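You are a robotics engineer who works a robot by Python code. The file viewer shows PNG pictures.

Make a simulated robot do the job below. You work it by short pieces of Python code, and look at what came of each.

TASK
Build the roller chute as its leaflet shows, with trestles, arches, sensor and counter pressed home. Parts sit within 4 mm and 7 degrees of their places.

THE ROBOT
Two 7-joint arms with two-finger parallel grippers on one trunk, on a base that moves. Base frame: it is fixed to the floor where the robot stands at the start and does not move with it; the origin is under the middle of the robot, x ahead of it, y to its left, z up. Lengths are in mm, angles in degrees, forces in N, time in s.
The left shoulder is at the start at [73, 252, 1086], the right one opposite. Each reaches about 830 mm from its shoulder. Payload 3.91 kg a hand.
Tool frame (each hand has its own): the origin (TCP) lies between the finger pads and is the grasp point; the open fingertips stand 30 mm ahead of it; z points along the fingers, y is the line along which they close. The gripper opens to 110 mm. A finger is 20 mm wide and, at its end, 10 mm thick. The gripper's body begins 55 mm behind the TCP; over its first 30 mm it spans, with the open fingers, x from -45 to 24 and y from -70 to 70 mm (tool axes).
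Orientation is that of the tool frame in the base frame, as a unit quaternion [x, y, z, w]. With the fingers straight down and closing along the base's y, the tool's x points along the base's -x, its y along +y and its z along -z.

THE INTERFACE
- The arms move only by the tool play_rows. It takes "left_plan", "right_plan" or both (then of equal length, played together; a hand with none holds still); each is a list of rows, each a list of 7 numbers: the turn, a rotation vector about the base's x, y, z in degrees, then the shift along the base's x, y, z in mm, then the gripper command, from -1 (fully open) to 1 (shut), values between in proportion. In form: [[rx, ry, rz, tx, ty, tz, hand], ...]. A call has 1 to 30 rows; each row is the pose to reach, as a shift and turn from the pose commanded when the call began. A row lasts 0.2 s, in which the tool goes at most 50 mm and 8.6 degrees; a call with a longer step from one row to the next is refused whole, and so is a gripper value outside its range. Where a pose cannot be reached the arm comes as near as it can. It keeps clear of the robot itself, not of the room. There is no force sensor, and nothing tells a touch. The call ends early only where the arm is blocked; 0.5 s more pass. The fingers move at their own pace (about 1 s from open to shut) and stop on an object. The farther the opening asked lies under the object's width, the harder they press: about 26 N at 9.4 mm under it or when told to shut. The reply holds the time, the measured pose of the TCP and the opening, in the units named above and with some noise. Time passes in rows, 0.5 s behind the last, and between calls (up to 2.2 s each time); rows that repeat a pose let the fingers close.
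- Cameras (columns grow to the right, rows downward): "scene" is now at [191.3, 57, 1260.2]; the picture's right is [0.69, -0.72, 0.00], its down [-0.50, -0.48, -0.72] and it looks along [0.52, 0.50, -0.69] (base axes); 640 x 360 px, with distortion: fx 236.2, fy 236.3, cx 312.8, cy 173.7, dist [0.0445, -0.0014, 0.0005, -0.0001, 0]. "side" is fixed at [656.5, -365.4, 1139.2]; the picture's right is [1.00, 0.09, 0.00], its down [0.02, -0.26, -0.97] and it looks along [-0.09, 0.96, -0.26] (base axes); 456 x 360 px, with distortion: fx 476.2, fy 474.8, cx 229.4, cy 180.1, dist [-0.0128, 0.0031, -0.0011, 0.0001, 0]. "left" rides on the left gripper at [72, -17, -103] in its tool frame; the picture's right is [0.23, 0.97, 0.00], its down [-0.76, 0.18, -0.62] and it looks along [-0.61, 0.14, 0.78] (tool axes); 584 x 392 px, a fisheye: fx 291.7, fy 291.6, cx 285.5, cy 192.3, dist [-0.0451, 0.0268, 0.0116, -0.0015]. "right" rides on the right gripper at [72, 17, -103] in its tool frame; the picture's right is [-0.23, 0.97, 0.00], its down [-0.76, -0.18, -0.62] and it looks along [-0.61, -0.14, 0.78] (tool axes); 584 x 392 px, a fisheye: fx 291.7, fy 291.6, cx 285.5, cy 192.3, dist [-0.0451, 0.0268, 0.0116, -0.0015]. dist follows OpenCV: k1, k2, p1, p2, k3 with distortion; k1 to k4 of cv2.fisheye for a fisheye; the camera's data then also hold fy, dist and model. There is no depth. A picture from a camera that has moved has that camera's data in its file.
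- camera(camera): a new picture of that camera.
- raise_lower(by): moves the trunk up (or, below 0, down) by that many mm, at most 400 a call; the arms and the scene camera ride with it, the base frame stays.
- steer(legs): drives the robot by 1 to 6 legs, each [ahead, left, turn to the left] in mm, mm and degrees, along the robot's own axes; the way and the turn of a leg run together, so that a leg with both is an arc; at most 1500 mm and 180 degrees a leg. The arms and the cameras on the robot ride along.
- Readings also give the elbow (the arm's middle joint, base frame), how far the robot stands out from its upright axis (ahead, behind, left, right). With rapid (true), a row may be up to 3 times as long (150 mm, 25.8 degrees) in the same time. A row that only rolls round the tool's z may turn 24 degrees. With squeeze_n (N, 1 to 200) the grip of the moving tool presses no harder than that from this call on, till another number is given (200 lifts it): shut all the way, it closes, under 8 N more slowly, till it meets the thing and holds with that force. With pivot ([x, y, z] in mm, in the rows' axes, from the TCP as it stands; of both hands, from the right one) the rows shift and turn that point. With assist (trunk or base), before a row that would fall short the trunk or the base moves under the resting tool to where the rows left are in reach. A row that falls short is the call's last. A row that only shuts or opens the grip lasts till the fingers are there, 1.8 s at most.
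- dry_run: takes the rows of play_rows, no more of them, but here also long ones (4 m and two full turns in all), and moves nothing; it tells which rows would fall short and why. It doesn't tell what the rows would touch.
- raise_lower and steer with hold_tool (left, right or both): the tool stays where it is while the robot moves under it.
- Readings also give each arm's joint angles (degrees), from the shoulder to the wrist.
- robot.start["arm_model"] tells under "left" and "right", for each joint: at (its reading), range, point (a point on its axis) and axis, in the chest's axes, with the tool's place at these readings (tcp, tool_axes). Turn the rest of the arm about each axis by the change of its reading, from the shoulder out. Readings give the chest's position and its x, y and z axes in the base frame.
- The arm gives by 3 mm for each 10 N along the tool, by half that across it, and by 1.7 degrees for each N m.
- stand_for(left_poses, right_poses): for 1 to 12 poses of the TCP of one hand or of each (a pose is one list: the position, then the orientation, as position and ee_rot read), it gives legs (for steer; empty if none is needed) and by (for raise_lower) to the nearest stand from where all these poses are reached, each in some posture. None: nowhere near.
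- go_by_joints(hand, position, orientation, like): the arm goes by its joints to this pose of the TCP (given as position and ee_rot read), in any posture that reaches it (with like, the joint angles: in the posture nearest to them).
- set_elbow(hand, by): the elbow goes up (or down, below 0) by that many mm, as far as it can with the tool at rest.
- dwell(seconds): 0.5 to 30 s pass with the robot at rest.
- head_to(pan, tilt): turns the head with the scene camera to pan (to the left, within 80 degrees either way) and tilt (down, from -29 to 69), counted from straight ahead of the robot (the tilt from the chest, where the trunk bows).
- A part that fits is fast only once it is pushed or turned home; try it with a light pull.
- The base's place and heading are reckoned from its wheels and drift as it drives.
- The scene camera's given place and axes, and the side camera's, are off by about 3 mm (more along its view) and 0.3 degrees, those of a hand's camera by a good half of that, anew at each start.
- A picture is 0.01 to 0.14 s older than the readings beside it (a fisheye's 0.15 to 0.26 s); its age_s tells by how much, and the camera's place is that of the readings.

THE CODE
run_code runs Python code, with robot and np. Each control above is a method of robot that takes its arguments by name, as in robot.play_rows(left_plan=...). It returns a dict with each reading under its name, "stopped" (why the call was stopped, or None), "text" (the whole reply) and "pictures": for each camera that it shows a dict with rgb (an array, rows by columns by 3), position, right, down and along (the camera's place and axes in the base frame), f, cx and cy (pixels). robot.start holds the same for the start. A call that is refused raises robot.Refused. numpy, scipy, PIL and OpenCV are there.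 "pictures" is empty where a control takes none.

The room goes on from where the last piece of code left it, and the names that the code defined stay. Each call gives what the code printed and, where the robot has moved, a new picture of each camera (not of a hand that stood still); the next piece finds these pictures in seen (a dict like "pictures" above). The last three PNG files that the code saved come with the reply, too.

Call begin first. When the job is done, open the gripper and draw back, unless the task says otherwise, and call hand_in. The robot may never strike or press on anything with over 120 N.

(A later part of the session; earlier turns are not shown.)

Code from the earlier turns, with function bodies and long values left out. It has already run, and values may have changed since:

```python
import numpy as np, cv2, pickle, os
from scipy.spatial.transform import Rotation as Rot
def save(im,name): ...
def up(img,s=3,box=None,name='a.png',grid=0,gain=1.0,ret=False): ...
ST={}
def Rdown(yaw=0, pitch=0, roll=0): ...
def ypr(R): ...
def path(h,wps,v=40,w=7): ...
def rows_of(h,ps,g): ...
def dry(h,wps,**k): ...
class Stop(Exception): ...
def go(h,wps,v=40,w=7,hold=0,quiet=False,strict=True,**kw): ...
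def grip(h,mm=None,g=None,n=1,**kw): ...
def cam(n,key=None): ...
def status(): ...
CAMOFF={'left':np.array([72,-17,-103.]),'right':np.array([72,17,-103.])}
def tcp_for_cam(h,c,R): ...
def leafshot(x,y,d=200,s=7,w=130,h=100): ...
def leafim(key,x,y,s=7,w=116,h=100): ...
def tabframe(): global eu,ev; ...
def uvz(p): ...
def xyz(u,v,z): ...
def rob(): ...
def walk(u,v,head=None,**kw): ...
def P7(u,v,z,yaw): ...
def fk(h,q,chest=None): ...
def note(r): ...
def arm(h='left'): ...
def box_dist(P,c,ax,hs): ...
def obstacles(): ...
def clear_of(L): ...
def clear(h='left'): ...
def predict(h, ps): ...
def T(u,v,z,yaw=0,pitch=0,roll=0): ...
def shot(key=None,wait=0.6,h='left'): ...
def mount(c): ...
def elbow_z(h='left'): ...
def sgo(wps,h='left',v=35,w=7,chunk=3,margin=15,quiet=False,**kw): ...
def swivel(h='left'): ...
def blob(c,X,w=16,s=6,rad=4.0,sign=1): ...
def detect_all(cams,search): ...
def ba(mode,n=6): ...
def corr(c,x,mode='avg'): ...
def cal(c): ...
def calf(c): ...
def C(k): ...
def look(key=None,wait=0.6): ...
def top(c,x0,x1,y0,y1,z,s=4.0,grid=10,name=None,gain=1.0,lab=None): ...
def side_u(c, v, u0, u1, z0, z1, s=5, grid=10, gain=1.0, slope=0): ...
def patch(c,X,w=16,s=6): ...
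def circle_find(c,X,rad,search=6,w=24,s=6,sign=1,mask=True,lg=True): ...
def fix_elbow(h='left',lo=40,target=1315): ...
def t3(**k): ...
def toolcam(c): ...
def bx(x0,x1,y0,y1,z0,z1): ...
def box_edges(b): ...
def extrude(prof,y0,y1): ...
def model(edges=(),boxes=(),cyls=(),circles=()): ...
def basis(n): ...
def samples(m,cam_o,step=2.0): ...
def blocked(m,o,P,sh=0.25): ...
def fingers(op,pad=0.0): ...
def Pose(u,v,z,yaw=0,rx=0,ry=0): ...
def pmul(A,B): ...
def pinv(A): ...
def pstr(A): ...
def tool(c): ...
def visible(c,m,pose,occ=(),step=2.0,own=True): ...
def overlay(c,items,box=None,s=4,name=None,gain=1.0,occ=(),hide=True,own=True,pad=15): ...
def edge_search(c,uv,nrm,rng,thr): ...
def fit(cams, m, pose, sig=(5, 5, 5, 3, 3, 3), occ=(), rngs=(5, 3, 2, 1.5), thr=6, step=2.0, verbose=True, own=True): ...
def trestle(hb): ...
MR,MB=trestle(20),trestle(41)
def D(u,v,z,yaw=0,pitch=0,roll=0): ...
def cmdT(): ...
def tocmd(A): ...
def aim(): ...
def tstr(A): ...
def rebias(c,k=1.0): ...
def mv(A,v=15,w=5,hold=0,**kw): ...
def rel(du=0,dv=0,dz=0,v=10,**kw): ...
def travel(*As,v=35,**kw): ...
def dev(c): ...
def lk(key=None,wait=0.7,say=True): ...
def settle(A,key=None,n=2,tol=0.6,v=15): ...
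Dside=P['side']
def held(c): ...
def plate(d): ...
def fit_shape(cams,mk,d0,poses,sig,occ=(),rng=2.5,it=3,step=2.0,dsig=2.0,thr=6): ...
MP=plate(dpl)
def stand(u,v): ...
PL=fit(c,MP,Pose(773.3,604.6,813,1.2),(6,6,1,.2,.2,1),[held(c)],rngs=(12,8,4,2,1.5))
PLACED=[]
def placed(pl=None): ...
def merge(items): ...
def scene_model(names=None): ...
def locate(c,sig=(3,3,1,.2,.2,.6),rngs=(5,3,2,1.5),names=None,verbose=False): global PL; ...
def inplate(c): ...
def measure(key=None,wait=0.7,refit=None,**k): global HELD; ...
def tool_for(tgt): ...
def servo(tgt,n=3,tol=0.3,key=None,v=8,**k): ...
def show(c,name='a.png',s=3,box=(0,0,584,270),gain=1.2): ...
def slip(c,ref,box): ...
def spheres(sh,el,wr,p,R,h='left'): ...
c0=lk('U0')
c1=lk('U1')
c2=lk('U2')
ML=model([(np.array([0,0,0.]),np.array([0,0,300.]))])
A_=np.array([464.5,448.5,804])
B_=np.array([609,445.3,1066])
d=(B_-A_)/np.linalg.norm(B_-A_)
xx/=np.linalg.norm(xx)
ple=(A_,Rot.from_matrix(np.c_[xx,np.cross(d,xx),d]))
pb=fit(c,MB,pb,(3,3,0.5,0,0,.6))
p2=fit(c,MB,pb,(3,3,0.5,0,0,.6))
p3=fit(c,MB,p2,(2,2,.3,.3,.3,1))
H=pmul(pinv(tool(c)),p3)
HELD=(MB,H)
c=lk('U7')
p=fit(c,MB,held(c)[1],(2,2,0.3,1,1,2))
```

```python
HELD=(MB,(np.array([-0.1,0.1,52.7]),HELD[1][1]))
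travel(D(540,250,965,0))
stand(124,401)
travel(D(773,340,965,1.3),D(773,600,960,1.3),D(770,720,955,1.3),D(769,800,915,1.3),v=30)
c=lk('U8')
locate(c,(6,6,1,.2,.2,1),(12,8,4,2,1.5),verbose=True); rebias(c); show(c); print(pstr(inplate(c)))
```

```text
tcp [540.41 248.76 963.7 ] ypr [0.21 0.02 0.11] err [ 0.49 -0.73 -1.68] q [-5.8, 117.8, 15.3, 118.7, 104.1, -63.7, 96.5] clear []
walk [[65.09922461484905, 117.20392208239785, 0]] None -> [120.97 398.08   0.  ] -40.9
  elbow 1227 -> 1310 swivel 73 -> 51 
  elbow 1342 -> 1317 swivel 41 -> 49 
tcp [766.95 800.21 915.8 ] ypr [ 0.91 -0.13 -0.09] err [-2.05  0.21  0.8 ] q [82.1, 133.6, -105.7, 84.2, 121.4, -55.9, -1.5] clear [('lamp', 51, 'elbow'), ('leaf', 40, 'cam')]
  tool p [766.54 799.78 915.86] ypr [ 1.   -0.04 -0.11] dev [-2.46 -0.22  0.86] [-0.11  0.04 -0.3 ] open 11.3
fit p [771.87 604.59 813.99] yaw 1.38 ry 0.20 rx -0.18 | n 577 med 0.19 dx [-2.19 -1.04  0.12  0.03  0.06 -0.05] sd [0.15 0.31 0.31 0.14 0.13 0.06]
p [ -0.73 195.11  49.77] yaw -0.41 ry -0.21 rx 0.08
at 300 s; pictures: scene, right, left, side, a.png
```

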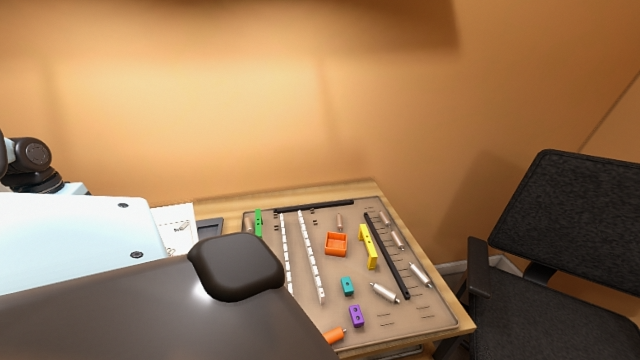

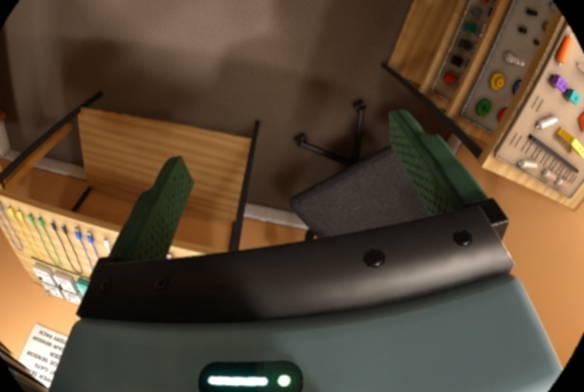

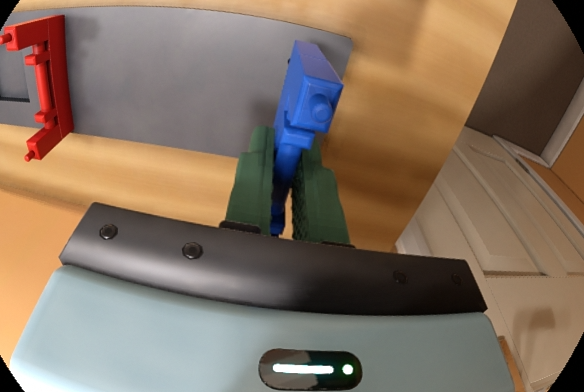

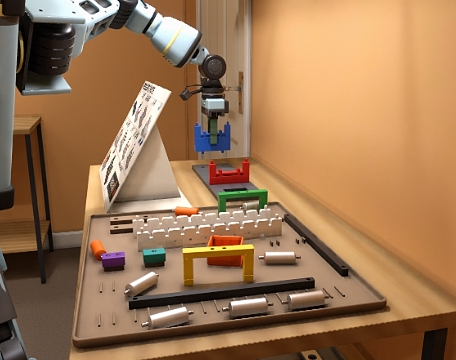

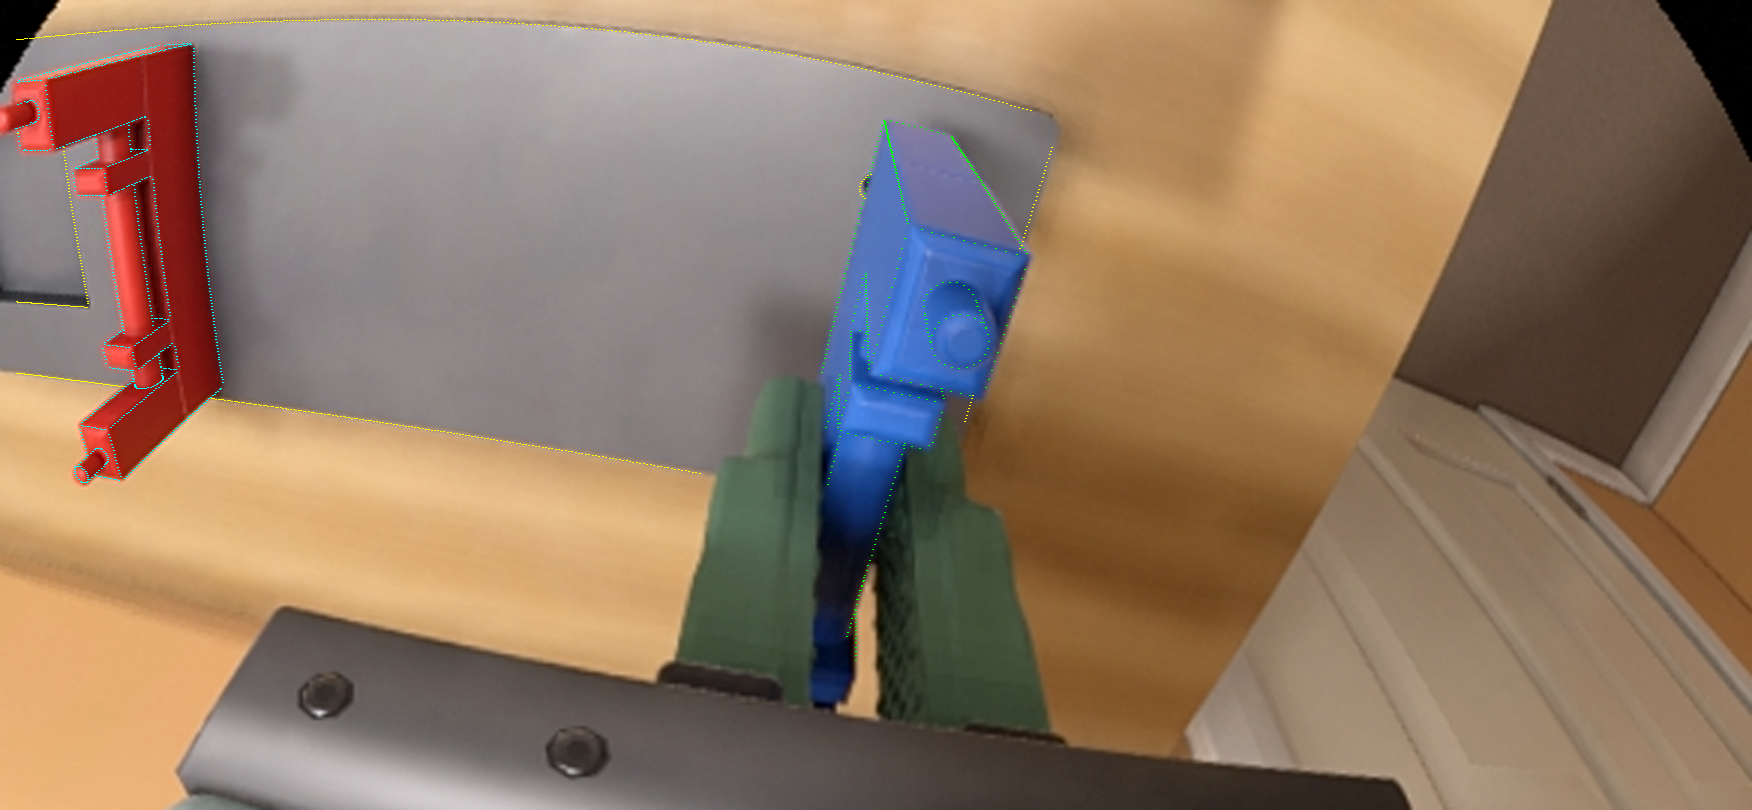

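```python
def level(p,about=100):
    q=pmul(p,Pose(0,about,0)); yaw=p[1].as_euler('ZYX',degrees=True)[0]
    return pmul(Pose(*q[0],yaw),Pose(0,-about,0))
def locate(c,sig=(3,3,1,.2,.2,.6),rngs=(5,3,2,1.5),names=None,verbose=False):
    global PL
    PL=level(PL)
    occ=placed()+[(MP,PL)]+([held(c)] if HELD else [])
    PL=fit(c,scene_model(names),PL,sig,occ,rngs=rngs,verbose=verbose); return PL
LB=194.8
c=servo(Pose(0,LB,28),n=1); print(clear()); c=servo(Pose(0,LB,13),n=4,key='U9'); print(clear()); ref=c
d=inplate(c)[0]-[0,LB,13]
if np.abs(d[:2]).max()<0.5:
    for dz in(-3,-3,-3,-3):
        rel(dz=dz,v=2); c=measure(); s=slip(c,ref,(288,62,346,136)); print('   slip px',s)
        if np.abs(s[0]).max()>1: break
show(c);
```

```text
part in plate: p [  0.4  194.65  28.06] yaw 0.13 ry -0.22 rx -0.04 | plate [772.5 605.1 813.8] 1.4 | cmd z 893.2 open 11.3
{'lamp': (162, 'elbow'), 'leaflet': (38, 'fore'), 'stand': (98, 'finger'), 'wall': (121, 'fore')}
  part in plate: p [  0.45 194.07  12.62] yaw 0.15 ry 0.29 rx 0.10 | plate [772.3 605.5 813.7] 1.33 | cmd z 878.2 open 11.3
  part in plate: p [ -0.06 195.39  13.19] yaw 0.13 ry -0.24 rx -0.04 | plate [772.  605.  813.8] 1.38 | cmd z 878.6 open 11.3
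  part in plate: p [ -0.47 194.33  13.18] yaw -0.34 ry 0.30 rx 0.13 | plate [772.4 605.7 812.9] 1.36 | cmd z 878.4 open 11.3
  part in plate: p [  0.03 195.37  12.62] yaw 0.11 ry -0.17 rx -0.09 | plate [772.3 605.4 814.1] 1.4 | cmd z 878.2 open 11.3
{'lamp': (166, 'elbow'), 'leaflet': (29, 'fore'), 'stand': (97, 'finger'), 'wall': (122, 'fore')}
at 307 s; pictures: scene, left, side, a.png
```

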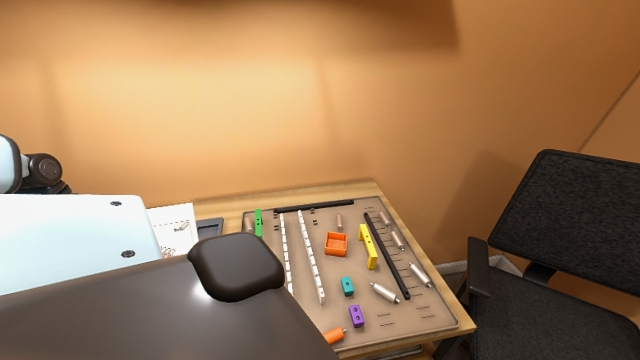

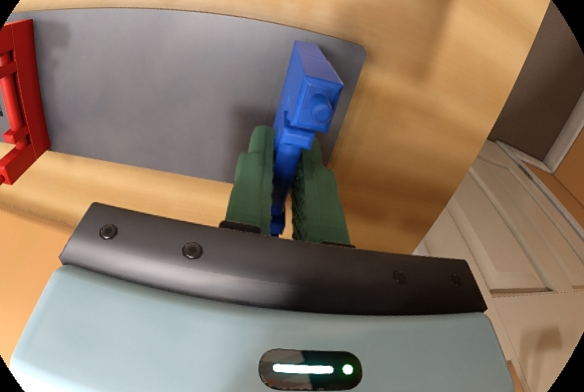

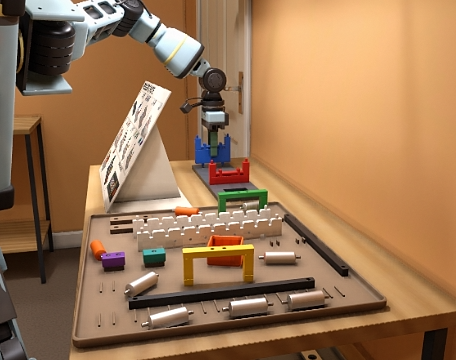

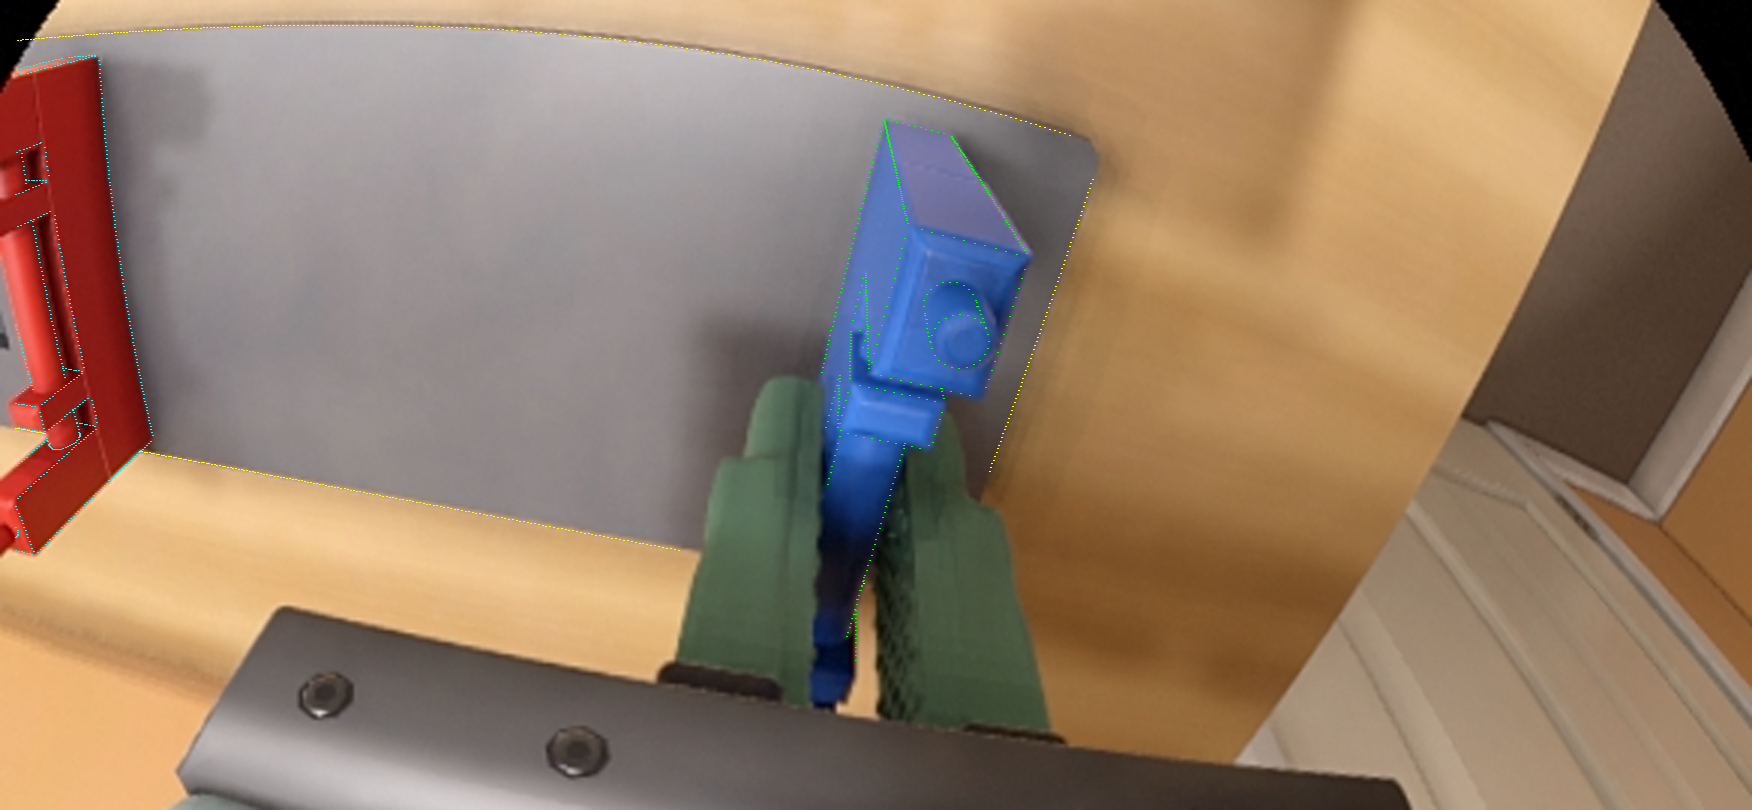

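```python
def nudge(tgt,c,g=0.7,dz=None,v=3,**kw):
    d=tgt[0]-inplate(c)[0]; d[:2]*=g
    if dz is not None: d[2]=dz
    d=PL[1].apply(d); rel(*d,v=v,**kw)
def servo(tgt,n=4,tol=0.35,key=None,v=8,rtol=0.5,c=None,**k):
    for i in range(n):
        if c is None or (pmul(pinv(tgt),inplate(c))[1].magnitude()>np.radians(rtol)) or np.linalg.norm(tgt[0]-inplate(c)[0])>5: mv(tool_for(tgt),v=v)
        else: nudge(tgt,c)
        c=measure(key,**k); d=pmul(pinv(tgt),inplate(c))
        if np.abs(d[0][:2]).max()<tol and abs(d[0][2])<1.2 and d[1].magnitude()<np.radians(rtol): break
    return c
c=servo(Pose(0,LB,12),c=c); ref=c
d=inplate(c)[0]-[0,LB,12]
if np.abs(d[:2]).max()<0.5:
    for dz in(-2,-3,-3,-3):
        rel(dz=dz,v=2); c=measure(); s=slip(c,ref,(288,62,346,136)); print('   slip px',s)
        if np.abs(s[0]).max()>1: break
print(clear())
```

```text
part in plate: p [ -0.05 195.43  12.81] yaw 0.16 ry -0.19 rx 0.03 | plate [772.2 605.4 814.2] 1.36 | cmd z 877.6 open 11.3
  part in plate: p [ -0.17 194.47  11.46] yaw 0.13 ry -0.20 rx -0.03 | plate [772.2 605.5 814. ] 1.36 | cmd z 876.8 open 11.3
  part in plate: p [ -0.13 195.17  10.03] yaw 0.07 ry -0.09 rx 0.09 | plate [773.2 604.4 813.4] 1.43 | cmd z 874.8 open 11.3
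   slip px (array([0., 0.]), 1.0)
  part in plate: p [ -0.15 195.16   6.36] yaw 0.23 ry -0.26 rx 0.16 | plate [772.1 605.4 814.4] 1.4 | cmd z 871.8 open 11.3
   slip px (array([0., 0.]), 1.0)
  part in plate: p [  0.26 195.09   3.74] yaw 0.19 ry 0.03 rx 0.16 | plate [772.4 605.2 813.8] 1.42 | cmd z 868.8 open 11.3
   slip px (array([0., 0.]), 0.99)
  part in plate: p [ -0.07 195.11   0.14] yaw 0.18 ry 0.03 rx -0.07 | plate [772.3 605.  813.9] 1.46 | cmd z 865.8 open 11.3
   slip px (array([-0.25,  0.  ]), 0.99)
{'lamp': (170, 'elbow'), 'leaflet': (22, 'fore'), 'stand': (87, 'cam'), 'wall': (122, 'fore')}
at 314 s; pictures: scene, left, side
```

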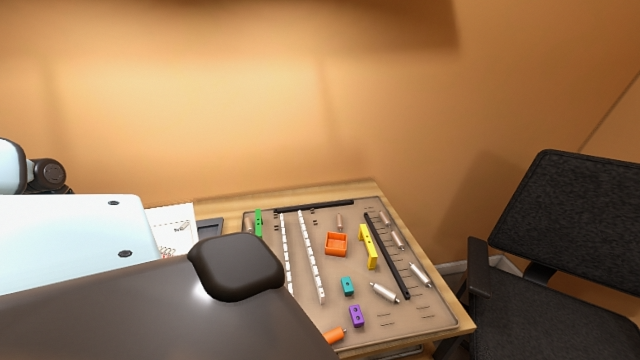

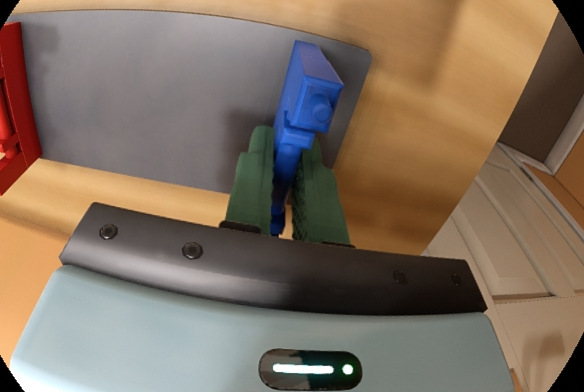

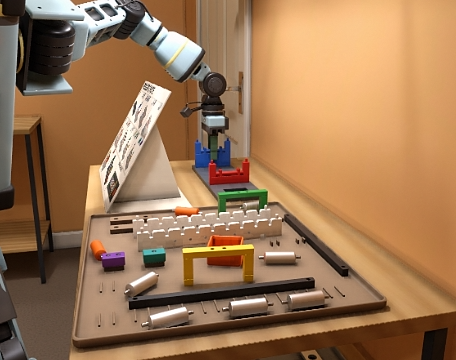

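```python
def rep(c): print('   slip px',slip(c,ref,SB),'tcp',c['P'],'plate rx %.2f'%PL[1].as_euler('ZYX',degrees=True)[2])
SB=(288,62,346,136)
for dz in(-4,-4,-3):
    rel(dz=dz,v=1.5,lag=25); c=measure(); rep(c)
rel(dz=11,v=3,lag=25); c=measure(); rep(c)
for dz in(2,2):
    rel(dz=dz,v=1.5); c=measure(sig=(3,3,3,1,1,.6)); rep(c)
```

```text
part in plate: p [  0.12 195.31  -0.71] yaw 0.18 ry 0.04 rx -0.08 | plate [772.2 606.3 813.8] 1.47 | cmd z 861.8 open 11.3
   slip px (array([ 0.  , -0.25]), 0.99) tcp [767.35 801.47 866.03] plate rx 0.08
  part in plate: p [  0.11 195.31  -0.71] yaw 0.20 ry 0.05 rx -0.08 | plate [772.2 606.3 813.7] 1.46 | cmd z 857.8 open 11.3
   slip px (array([ 0.  , -0.25]), 0.99) tcp [767.39 801.46 865.98] plate rx 0.07
  part in plate: p [  0.15 195.34  -0.77] yaw 0.24 ry 0.02 rx -0.09 | plate [772.2 606.3 813.8] 1.45 | cmd z 854.8 open 11.3
   slip px (array([0., 0.]), 0.99) tcp [767.37 801.46 865.96] plate rx 0.08
  part in plate: p [  0.15 195.38  -0.85] yaw 0.24 ry -0.03 rx -0.15 | plate [772.1 606.2 813.9] 1.44 | cmd z 865.8 open 11.3
   slip px (array([0., 0.]), 0.99) tcp [767.36 801.48 866.  ] plate rx 0.08
  part in plate: p [  0.26 195.6   -1.52] yaw 0.14 ry -0.12 rx -0.44 | plate [772.3 605.9 813.6] 1.52 | cmd z 867.8 open 11.3
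   slip px (array([0., 0.]), 0.99) tcp [767.37 801.46 866.  ] plate rx 0.37
  part in plate: p [  0.08 195.08  -0.05] yaw 0.23 ry -0.37 rx -0.05 | plate [771.5 606.  814.2] 1.4 | cmd z 869.8 open 11.3
   slip px (array([-0.75, -0.25]), 0.99) tcp [766.9  800.87 867.35] plate rx 0.13
at 323 s; pictures: scene, side
```

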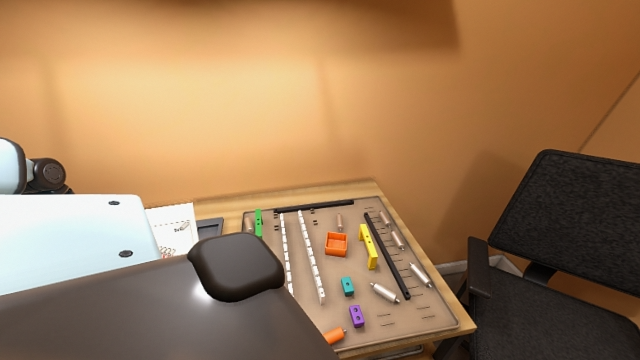

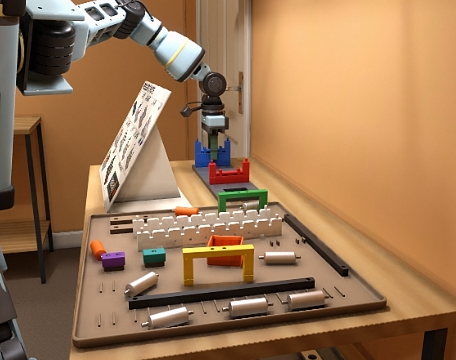

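```python
ca=c
rel(dz=2.5,v=1.5); cb=measure(sig=(3,3,3,1,1,.6)); rep(cb); print('plate corner shift',slip(cb,ca,(345,30,392,80)))
rel(dz=-6.5,v=2); c=measure(); rep(c); print('plate corner shift',slip(c,ca,(345,30,392,80)))
```

```text
part in plate: p [  0.11 194.92  -0.08] yaw 0.23 ry -0.48 rx -0.45 | plate [772.2 605.5 815.9] 1.27 | cmd z 872.3 open 11.4
   slip px (array([-1.5, -0.5]), 0.99) tcp [767.95 800.07 870.79] plate rx 0.68
plate corner shift (array([0.25, 0.  ]), 0.99)
  part in plate: p [  0.58 193.98  -3.2 ] yaw 0.41 ry -0.02 rx -0.19 | plate [771.6 606.9 816.2] 1.11 | cmd z 865.8 open 11.3
   slip px (array([-0.25, -0.25]), 0.99) tcp [768.36 800.91 865.69] plate rx -0.01
plate corner shift (array([0., 0.]), 1.0)
at 326 s; pictures: scene, side
```

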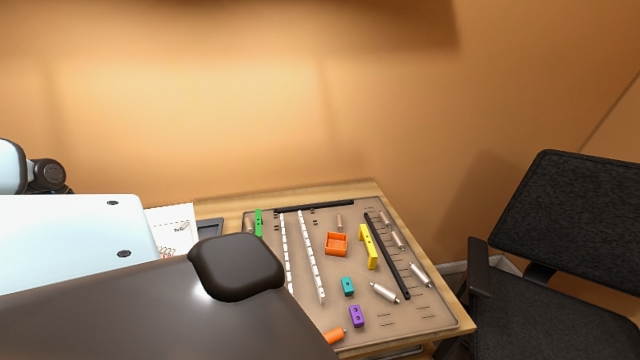

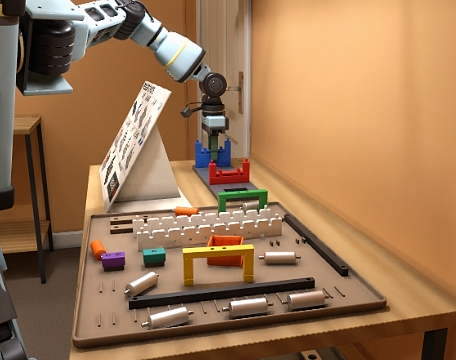

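```python
grip('left',30)
PLACED.append(('blue',MB,Pose(0,LB,0))); HELD=None
PL=Pose(772.4,605.8,813.7,1.3)
rel(dz=70,v=15)
travel(D(770,705,940,1.3)); c=measure('V0'); show(c)
for n,m,p in PLACED: print(n,pstr(pmul(pinv(PL),fit(c,m,pmul(PL,p),(2,2,2,1,1,2),verbose=False))))
travel(D(773,470,940,0),D(765,340,955,0),D(680,240,960,0))
travel(D(660,150,930,45,10)); c=lk('V1')
travel(D(660,170,930,-10,0)); c=lk('V2')
travel(D(660,262,935,0,0)); c=lk('V3')
travel(D(660,330,925,-90,0)); c=lk('V4')
```

```text
left opening 30.1 pos [468.6, 1005.3, 866.9] 
tcp [771.04 704.11 940.5 ] ypr [ 1.61 -0.02 -0.11] err [0.03 0.26 0.44] q [72.2, 134.4, -93.3, 99.2, 118.4, -53.9, 16.0] clear [('leaf', 46, 'cam')]
  part in plate: - | plate [773.  605.6 813.3] 1.33 | cmd z 940.1 open 30.1
red p [ 0.37 -0.63 -0.73] yaw -0.20 ry 0.11 rx -0.19
blue p [  0.3  195.65  -2.01] yaw -0.08 ry 0.11 rx 0.04
  elbow 1232 -> 1314 swivel 71 -> 49 
tcp [680.36 241.65 961.3 ] ypr [-0.48 -0.11  0.02] err [-0.71  1.92  1.65] q [-4.9, 130.0, 6.3, 116.0, 114.2, -51.8, 90.1] clear [('lamp', 42, 'elbow'), ('leaf', 42, 'cam')]
tcp [659.06 150.11 931.4 ] ypr [44.75 10.26 -0.02] err [-2.01  0.39  1.75] q [-29.0, 139.4, 31.0, 104.4, 106.2, -62.4, 150.2] clear [('lamp', 41, 'elbow')]
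  tool p [658.53 150.19 930.66] ypr [44.54 10.11 -0.09] dev [-1.47  0.19  0.66] [ 0.02 -0.15 -0.48] open 30.1
tcp [660.32 168.92 930.2 ] ypr [-10.3   -0.08   0.47] err [-0.75 -0.81  0.55] q [-31.4, 125.6, 38.4, 108.1, 102.7, -63.5, 91.6] clear []
  tool p [659.48 169.19 930.3 ] ypr [-10.2   -0.18   0.39] dev [-0.52 -0.81  0.3 ] [ 0.42  0.1  -0.2 ] open 30.1
  elbow 1240 -> 1308 swivel 67 -> 48 
tcp [661.17 262.49 936.1 ] ypr [-0.01 -0.21  0.15] err [0.11 0.76 1.45] q [-4.8, 125.0, 5.1, 122.0, 104.9, -51.3, 97.6] clear [('lamp', 63, 'elbow')]
  tool p [660.75 260.81 935.59] ypr [-0.09 -0.13  0.24] dev [ 0.75 -1.19  0.59] [ 0.24  0.13 -0.09] open 30.1
tcp [659.57 329.73 926.1 ] ypr [-90.1   -0.09  -0.07] err [-1.5   0.01  1.45] q [16.7, 113.6, -15.3, 129.5, 94.7, -57.4, 6.5] clear [('lamp', 70, 'elbow'), ('leaf', 13, 'cam')]
  tool p [659.29 329.15 925.65] ypr [-90.06  -0.11   0.12] dev [-0.71 -0.85  0.65] [ 0.11 -0.12 -0.06] open 30.1
at 357 s; pictures: scene, left, side, a.png
```

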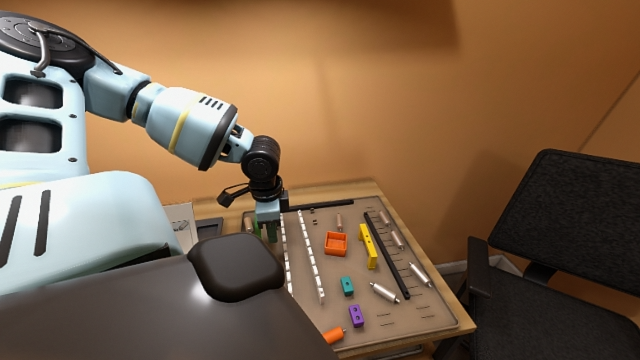

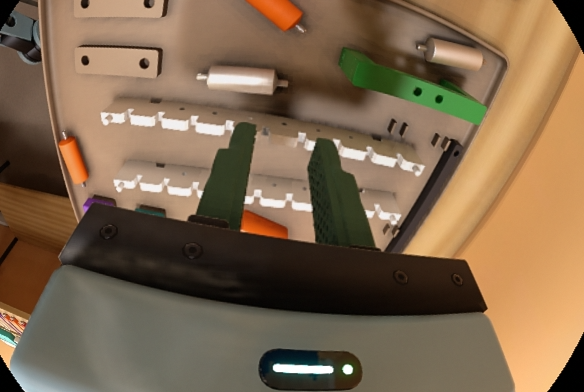

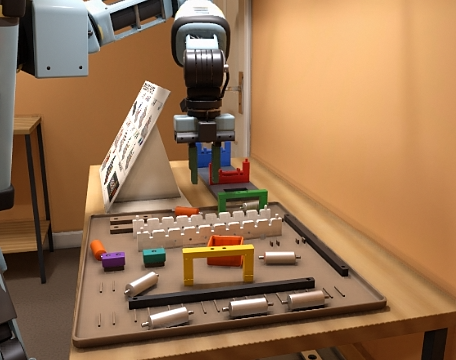

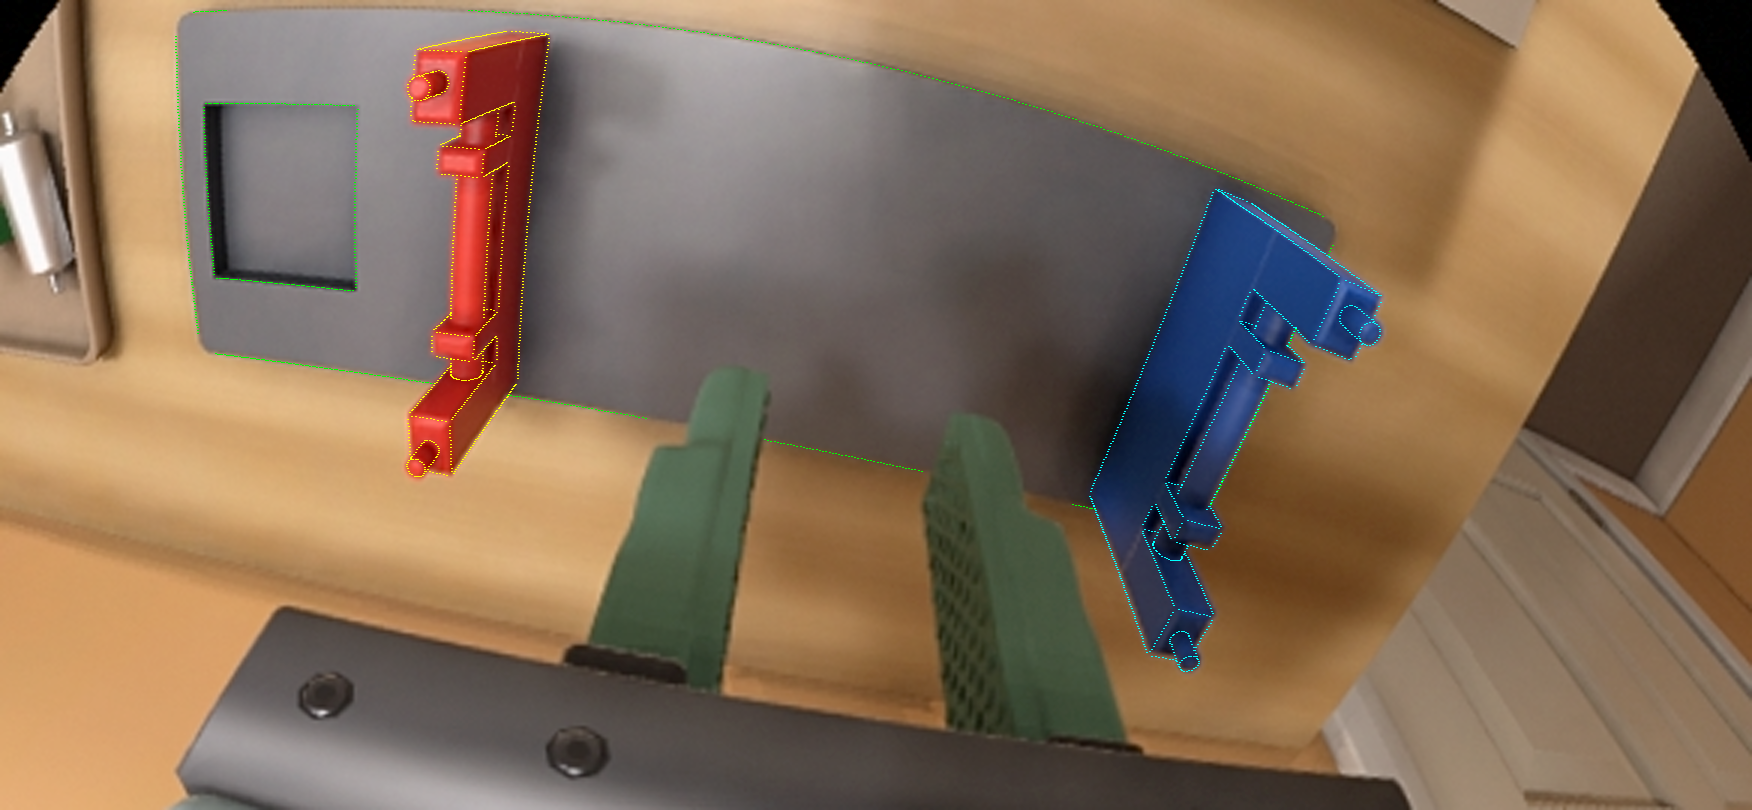

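```python
travel(D(660,262,935,-90,0))
up(C('V1'),3,(100,0,584,260),'a.png',grid=20)
save(np.hstack([top(C('V3'),590,800,215,320,838,4),top(C('V4'),505,800,215,320,838,4)[:840],top(C('V2'),590,800,215,320,838,4)]),'b.png')
```

```text
tcp [661.16 260.91 937.1 ] ypr [-90.41  -0.64   0.1 ] err [ 0.09 -0.82  2.45] q [-8.0, 118.8, 11.8, 121.6, 100.3, -58.5, 9.4] clear [('leaf', 74, 'cam')]
at 357 s; pictures: scene, left, side, a.png, b.png
```

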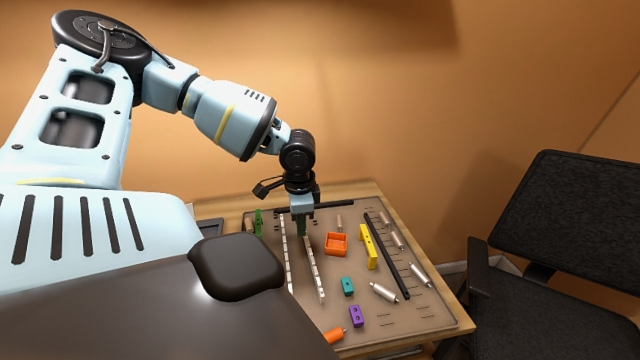

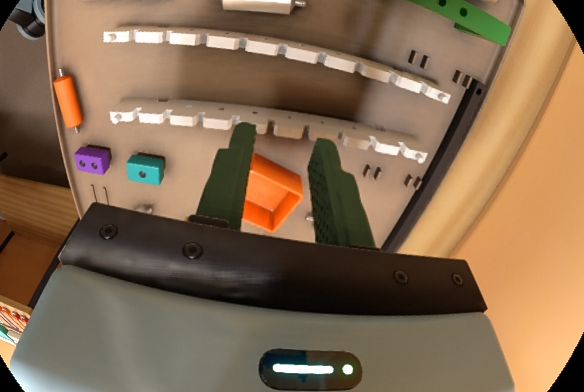

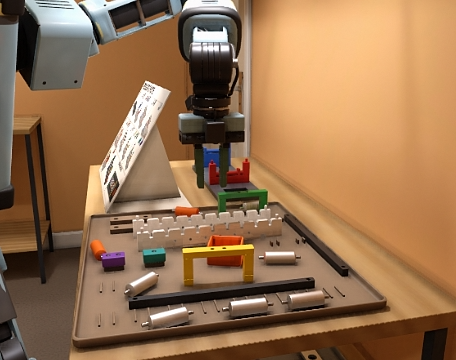

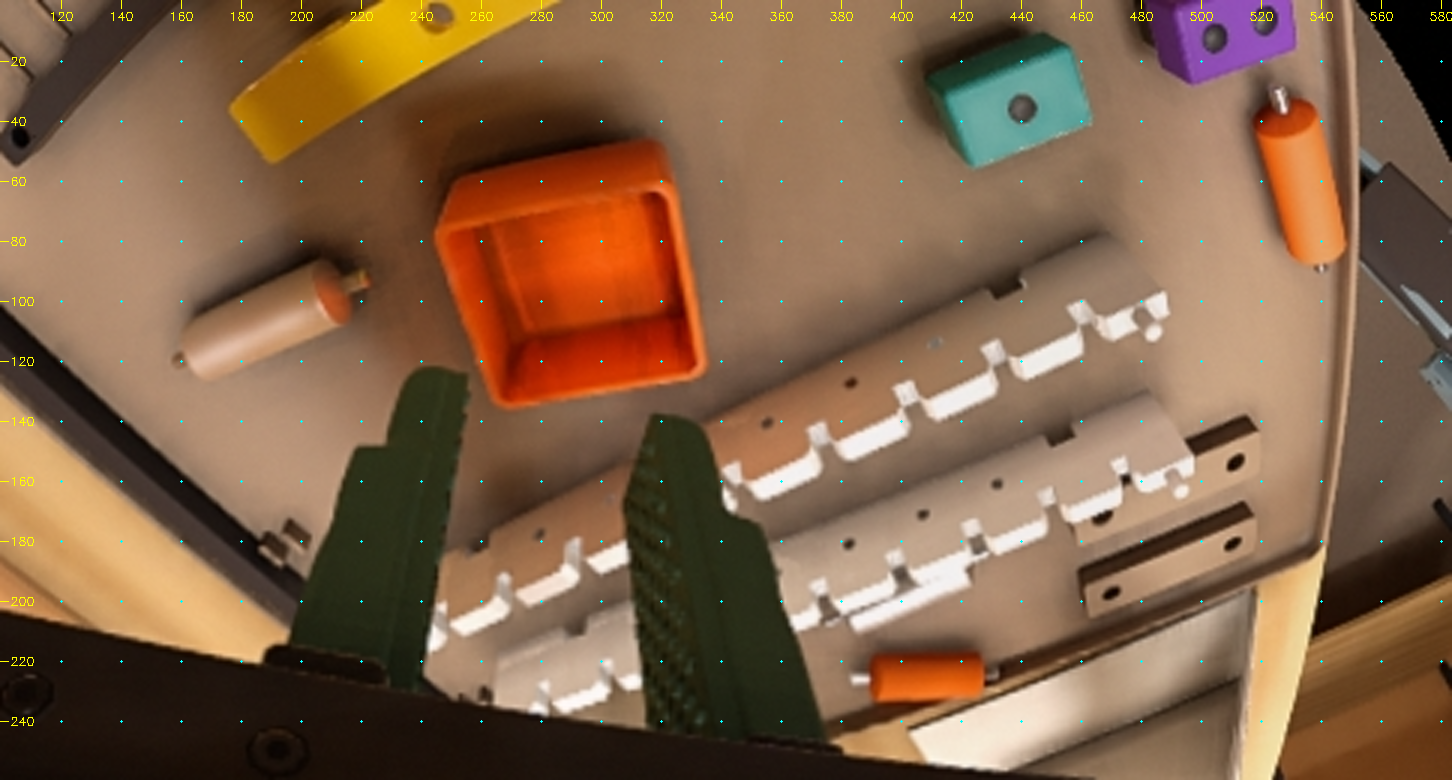

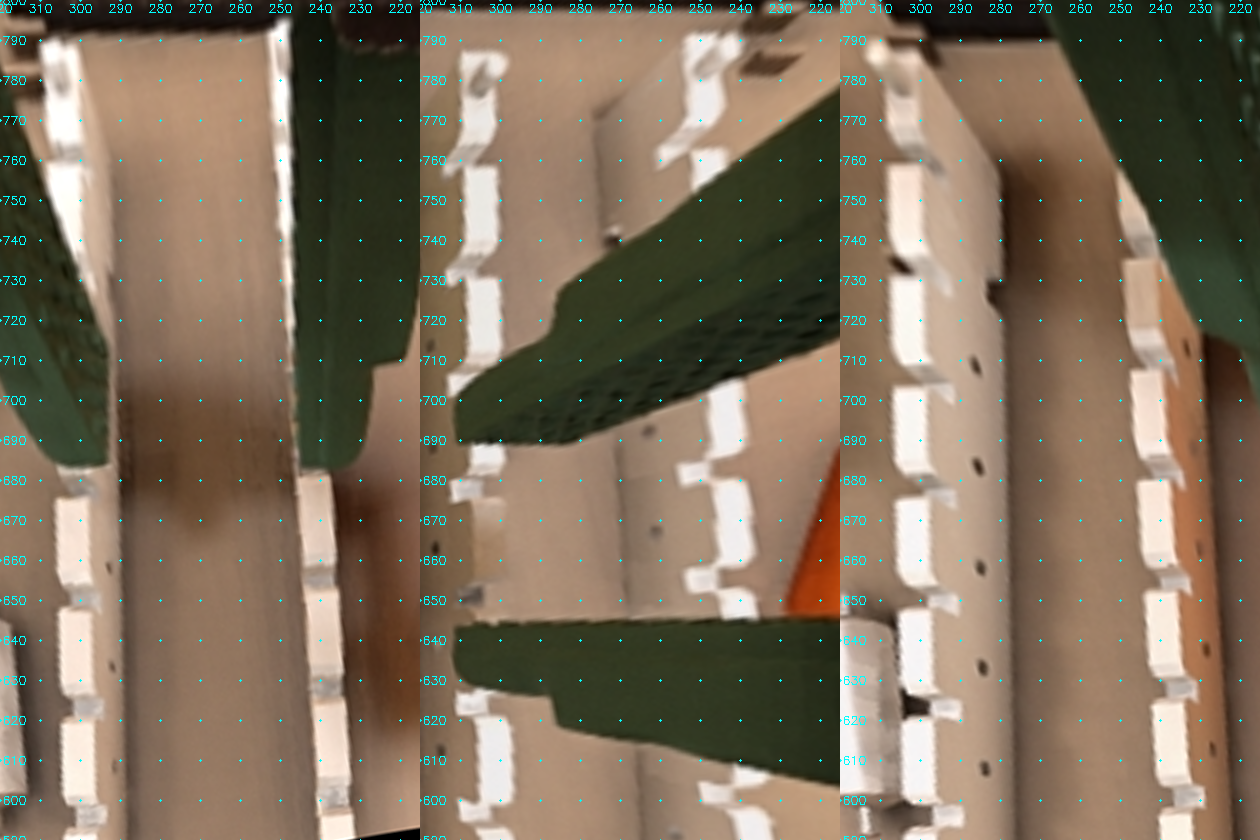

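```python
a=side_u(C('V1'),226.7,510,810,795,855,s=5.5,slope=0.063,gain=1.0)
b=side_u(C('B11'),227.7,510,810,795,855,s=5.5,slope=0.063)
d=side_u(C('V4'),302.8,510,810,795,855,s=5.5,slope=0.021)
e=side_u(calf(Dside),226.7,510,810,795,855,s=5.5,slope=0.063)
f=side_u(C('T3'),227.7,510,810,795,855,s=5.5,slope=0.063)
save(np.vstack([a,b,d,f]),'a.png')
```

```text
at 357 s; pictures: a.png
```

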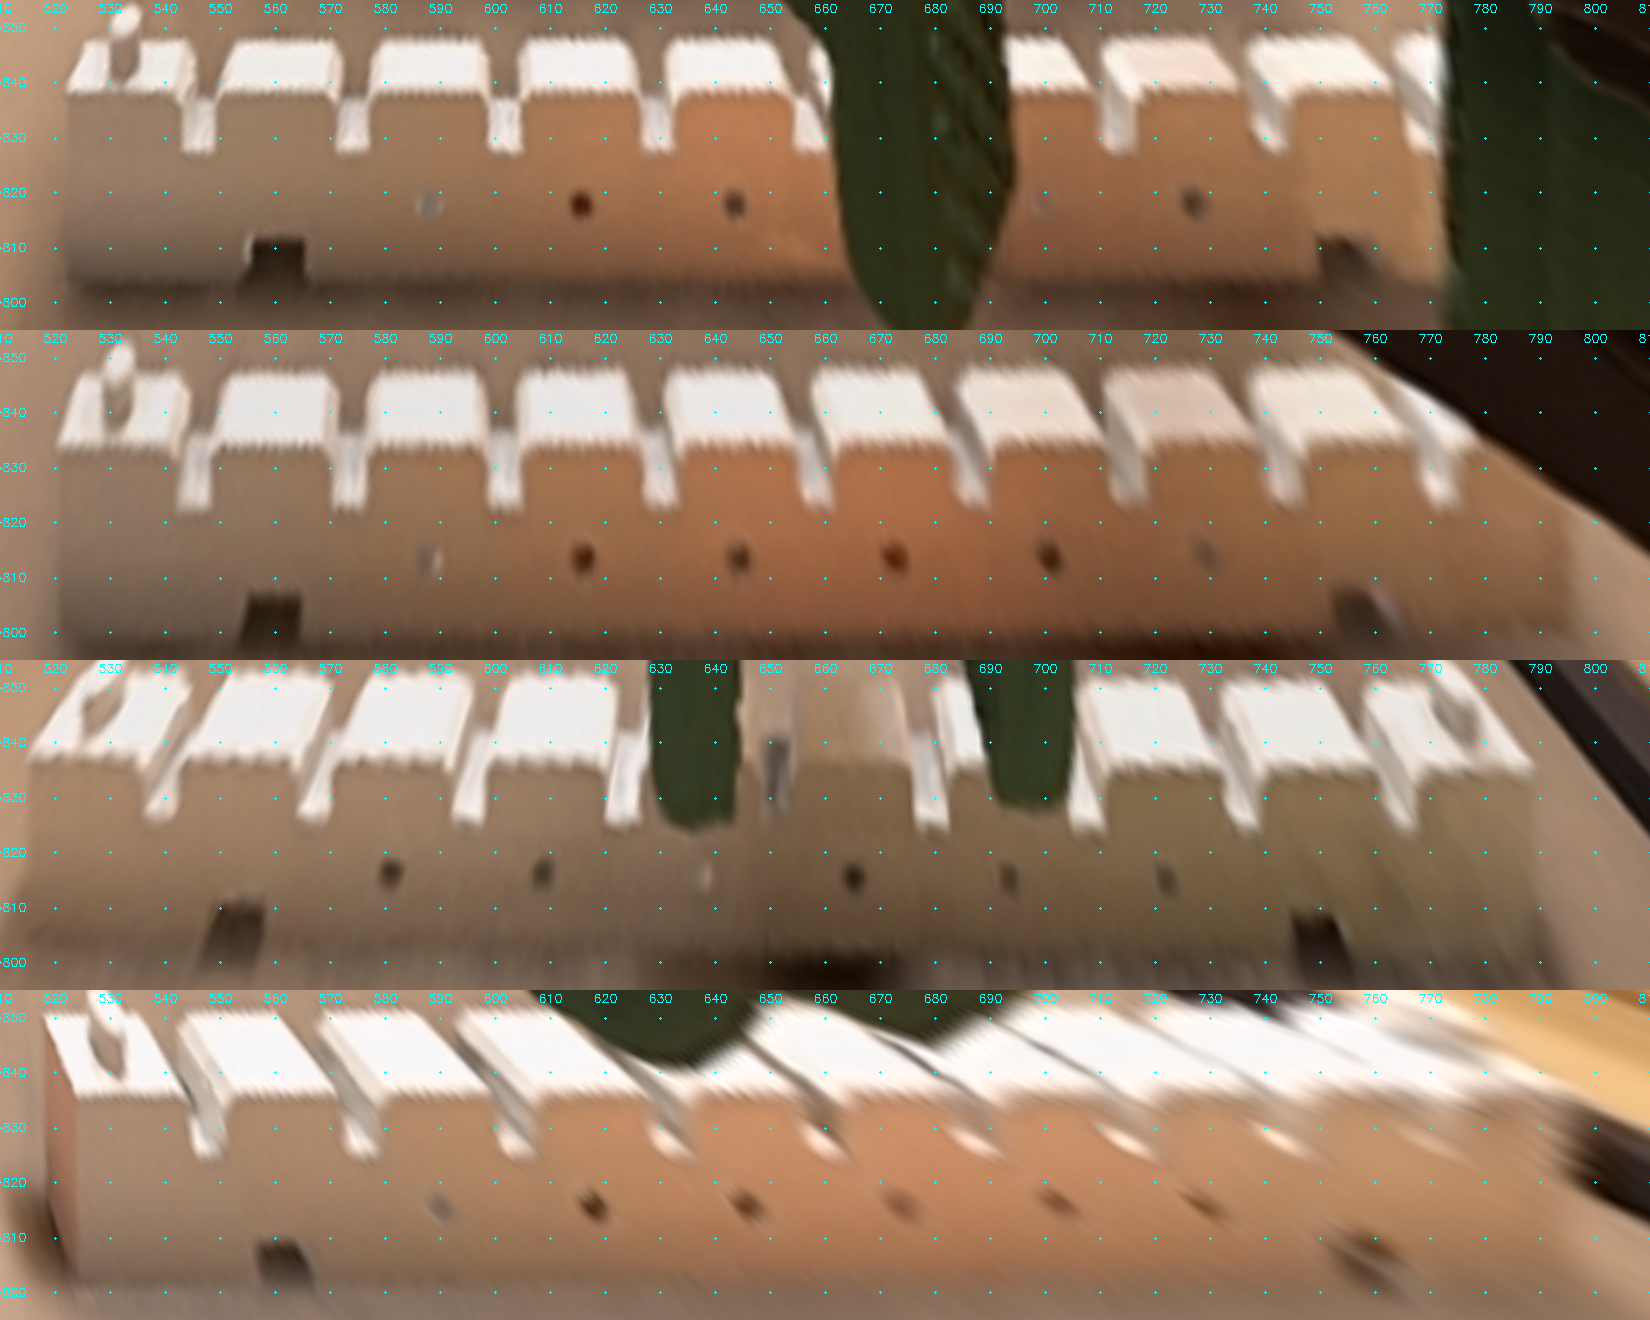

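```python
def rail(d):
    L,H,sw,sd,ch,npos,nw,nd,t,pp,pr_,ph,pitch=d
    prof=[(-L,-H)]
    for s in(-1,1): prof+=[(s*npos-nw-1,-H),(s*npos-nw,-H+3),(s*npos-nw,-H+nd),(s*npos+nw,-H+nd),(s*npos+nw,-H+3),(s*npos+nw+1,-H)]
    prof+=[(L,-H),(L,0)]; B=[]; last=L
    for k in range(4,-5,-1):
        x=k*pitch; prof+=[(x+sw+ch,0),(x+sw,-2*ch),(x+sw,-sd),(x-sw,-sd),(x-sw,-2*ch),(x-sw-ch,0)]; B.append(bx(x+sw+ch*.6,last,-t,t,-sd-1,0)); last=x-sw-ch*.6
    prof+=[(-L,0)]; B+=[bx(-L,last,-t,t,-sd-1,0),bx(-L,L,-t,t,-H+nd,-sd)]
    for a,b in[(-L,-npos-nw),(-npos+nw,npos-nw),(npos+nw,L)]: B.append(bx(a,b,-t,t,-H,-H+nd+1))
    return model(extrude(prof,-t,t),B,[((s*pp,0,0),(s*pp,0,ph),pr_) for s in(1,-1)],[((x*pitch,s*t,-H+16),(0,1,0),1.9) for x in(-2.5,-1.5,-.5,.5,1.5,2.5) for s in(1,-1)])
drl=np.array([136,35.5,3,11,1.2,98,5,9,4,127,2.5,7,28.])
MRL=rail(drl)
c5=lk('V5')
cs=[C(k) for k in('V1','V2','V3','V4','V5')]
r1=Pose(657.5,240,838,3.6); r2=Pose(652,302,838,1.2)
r1=fit(cs,MRL,r1,(3,3,2,0,0,1),[(MRL,r2)]); r2=fit(cs,MRL,r2,(3,3,2,0,0,1),[(MRL,r1)])
cc=[cs[0],cs[0],cs[1],cs[1],cs[3],cs[3],cs[4],cs[4],C('B11'),C('T3'),C('B10')]
drl,ps=fit_shape(cc,rail,drl,[r1,r2]*4+[r1,r1,r1],(2,2,1,.1,.1,.5),dsig=0.7,rng=2,step=1.5)
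MRL=rail(drl)
overlay(cs[0],[(MRL,ps[0]),(MRL,ps[1])],s=5,name='a.png');overlay(cs[4],[(MRL,ps[6]),(MRL,ps[7])],s=4.5,name='b.png');
```

```text
tool p [661.28 262.19 935.87] ypr [-90.4   -0.39   0.03] dev [1.28 0.19 0.87] [ 0.38 -0.03 -0.4 ] open 30.1
fit p [656.88 240.51 837.53] yaw 3.54 ry 0.00 rx -0.00 | n 2314 med 0.59 dx [-0.58  0.55 -0.47 -0.    0.   -0.06] sd [0.09 0.06 0.11 0.   0.   0.05]
fit p [652.24 302.27 837.09] yaw 1.25 ry 0.00 rx 0.00 | n 2647 med 0.55 dx [ 0.25  0.27 -0.91  0.    0.    0.05] sd [0.08 0.06 0.11 0.   0.   0.04]
[136.13  35.04   2.9   11.01   1.41  97.86   4.83   8.08   4.13 127.18   2.63   8.01  28.03]
[136.21  34.89   2.87  11.01   1.52  97.87   4.78   7.73   4.15 127.25   2.68   8.22  28.06]
[136.27  34.84   2.86  11.03   1.57  97.89   4.77   7.6    4.15 127.3    2.7    8.26  28.07]
at 358 s; pictures: scene, side, a.png, b.png
```

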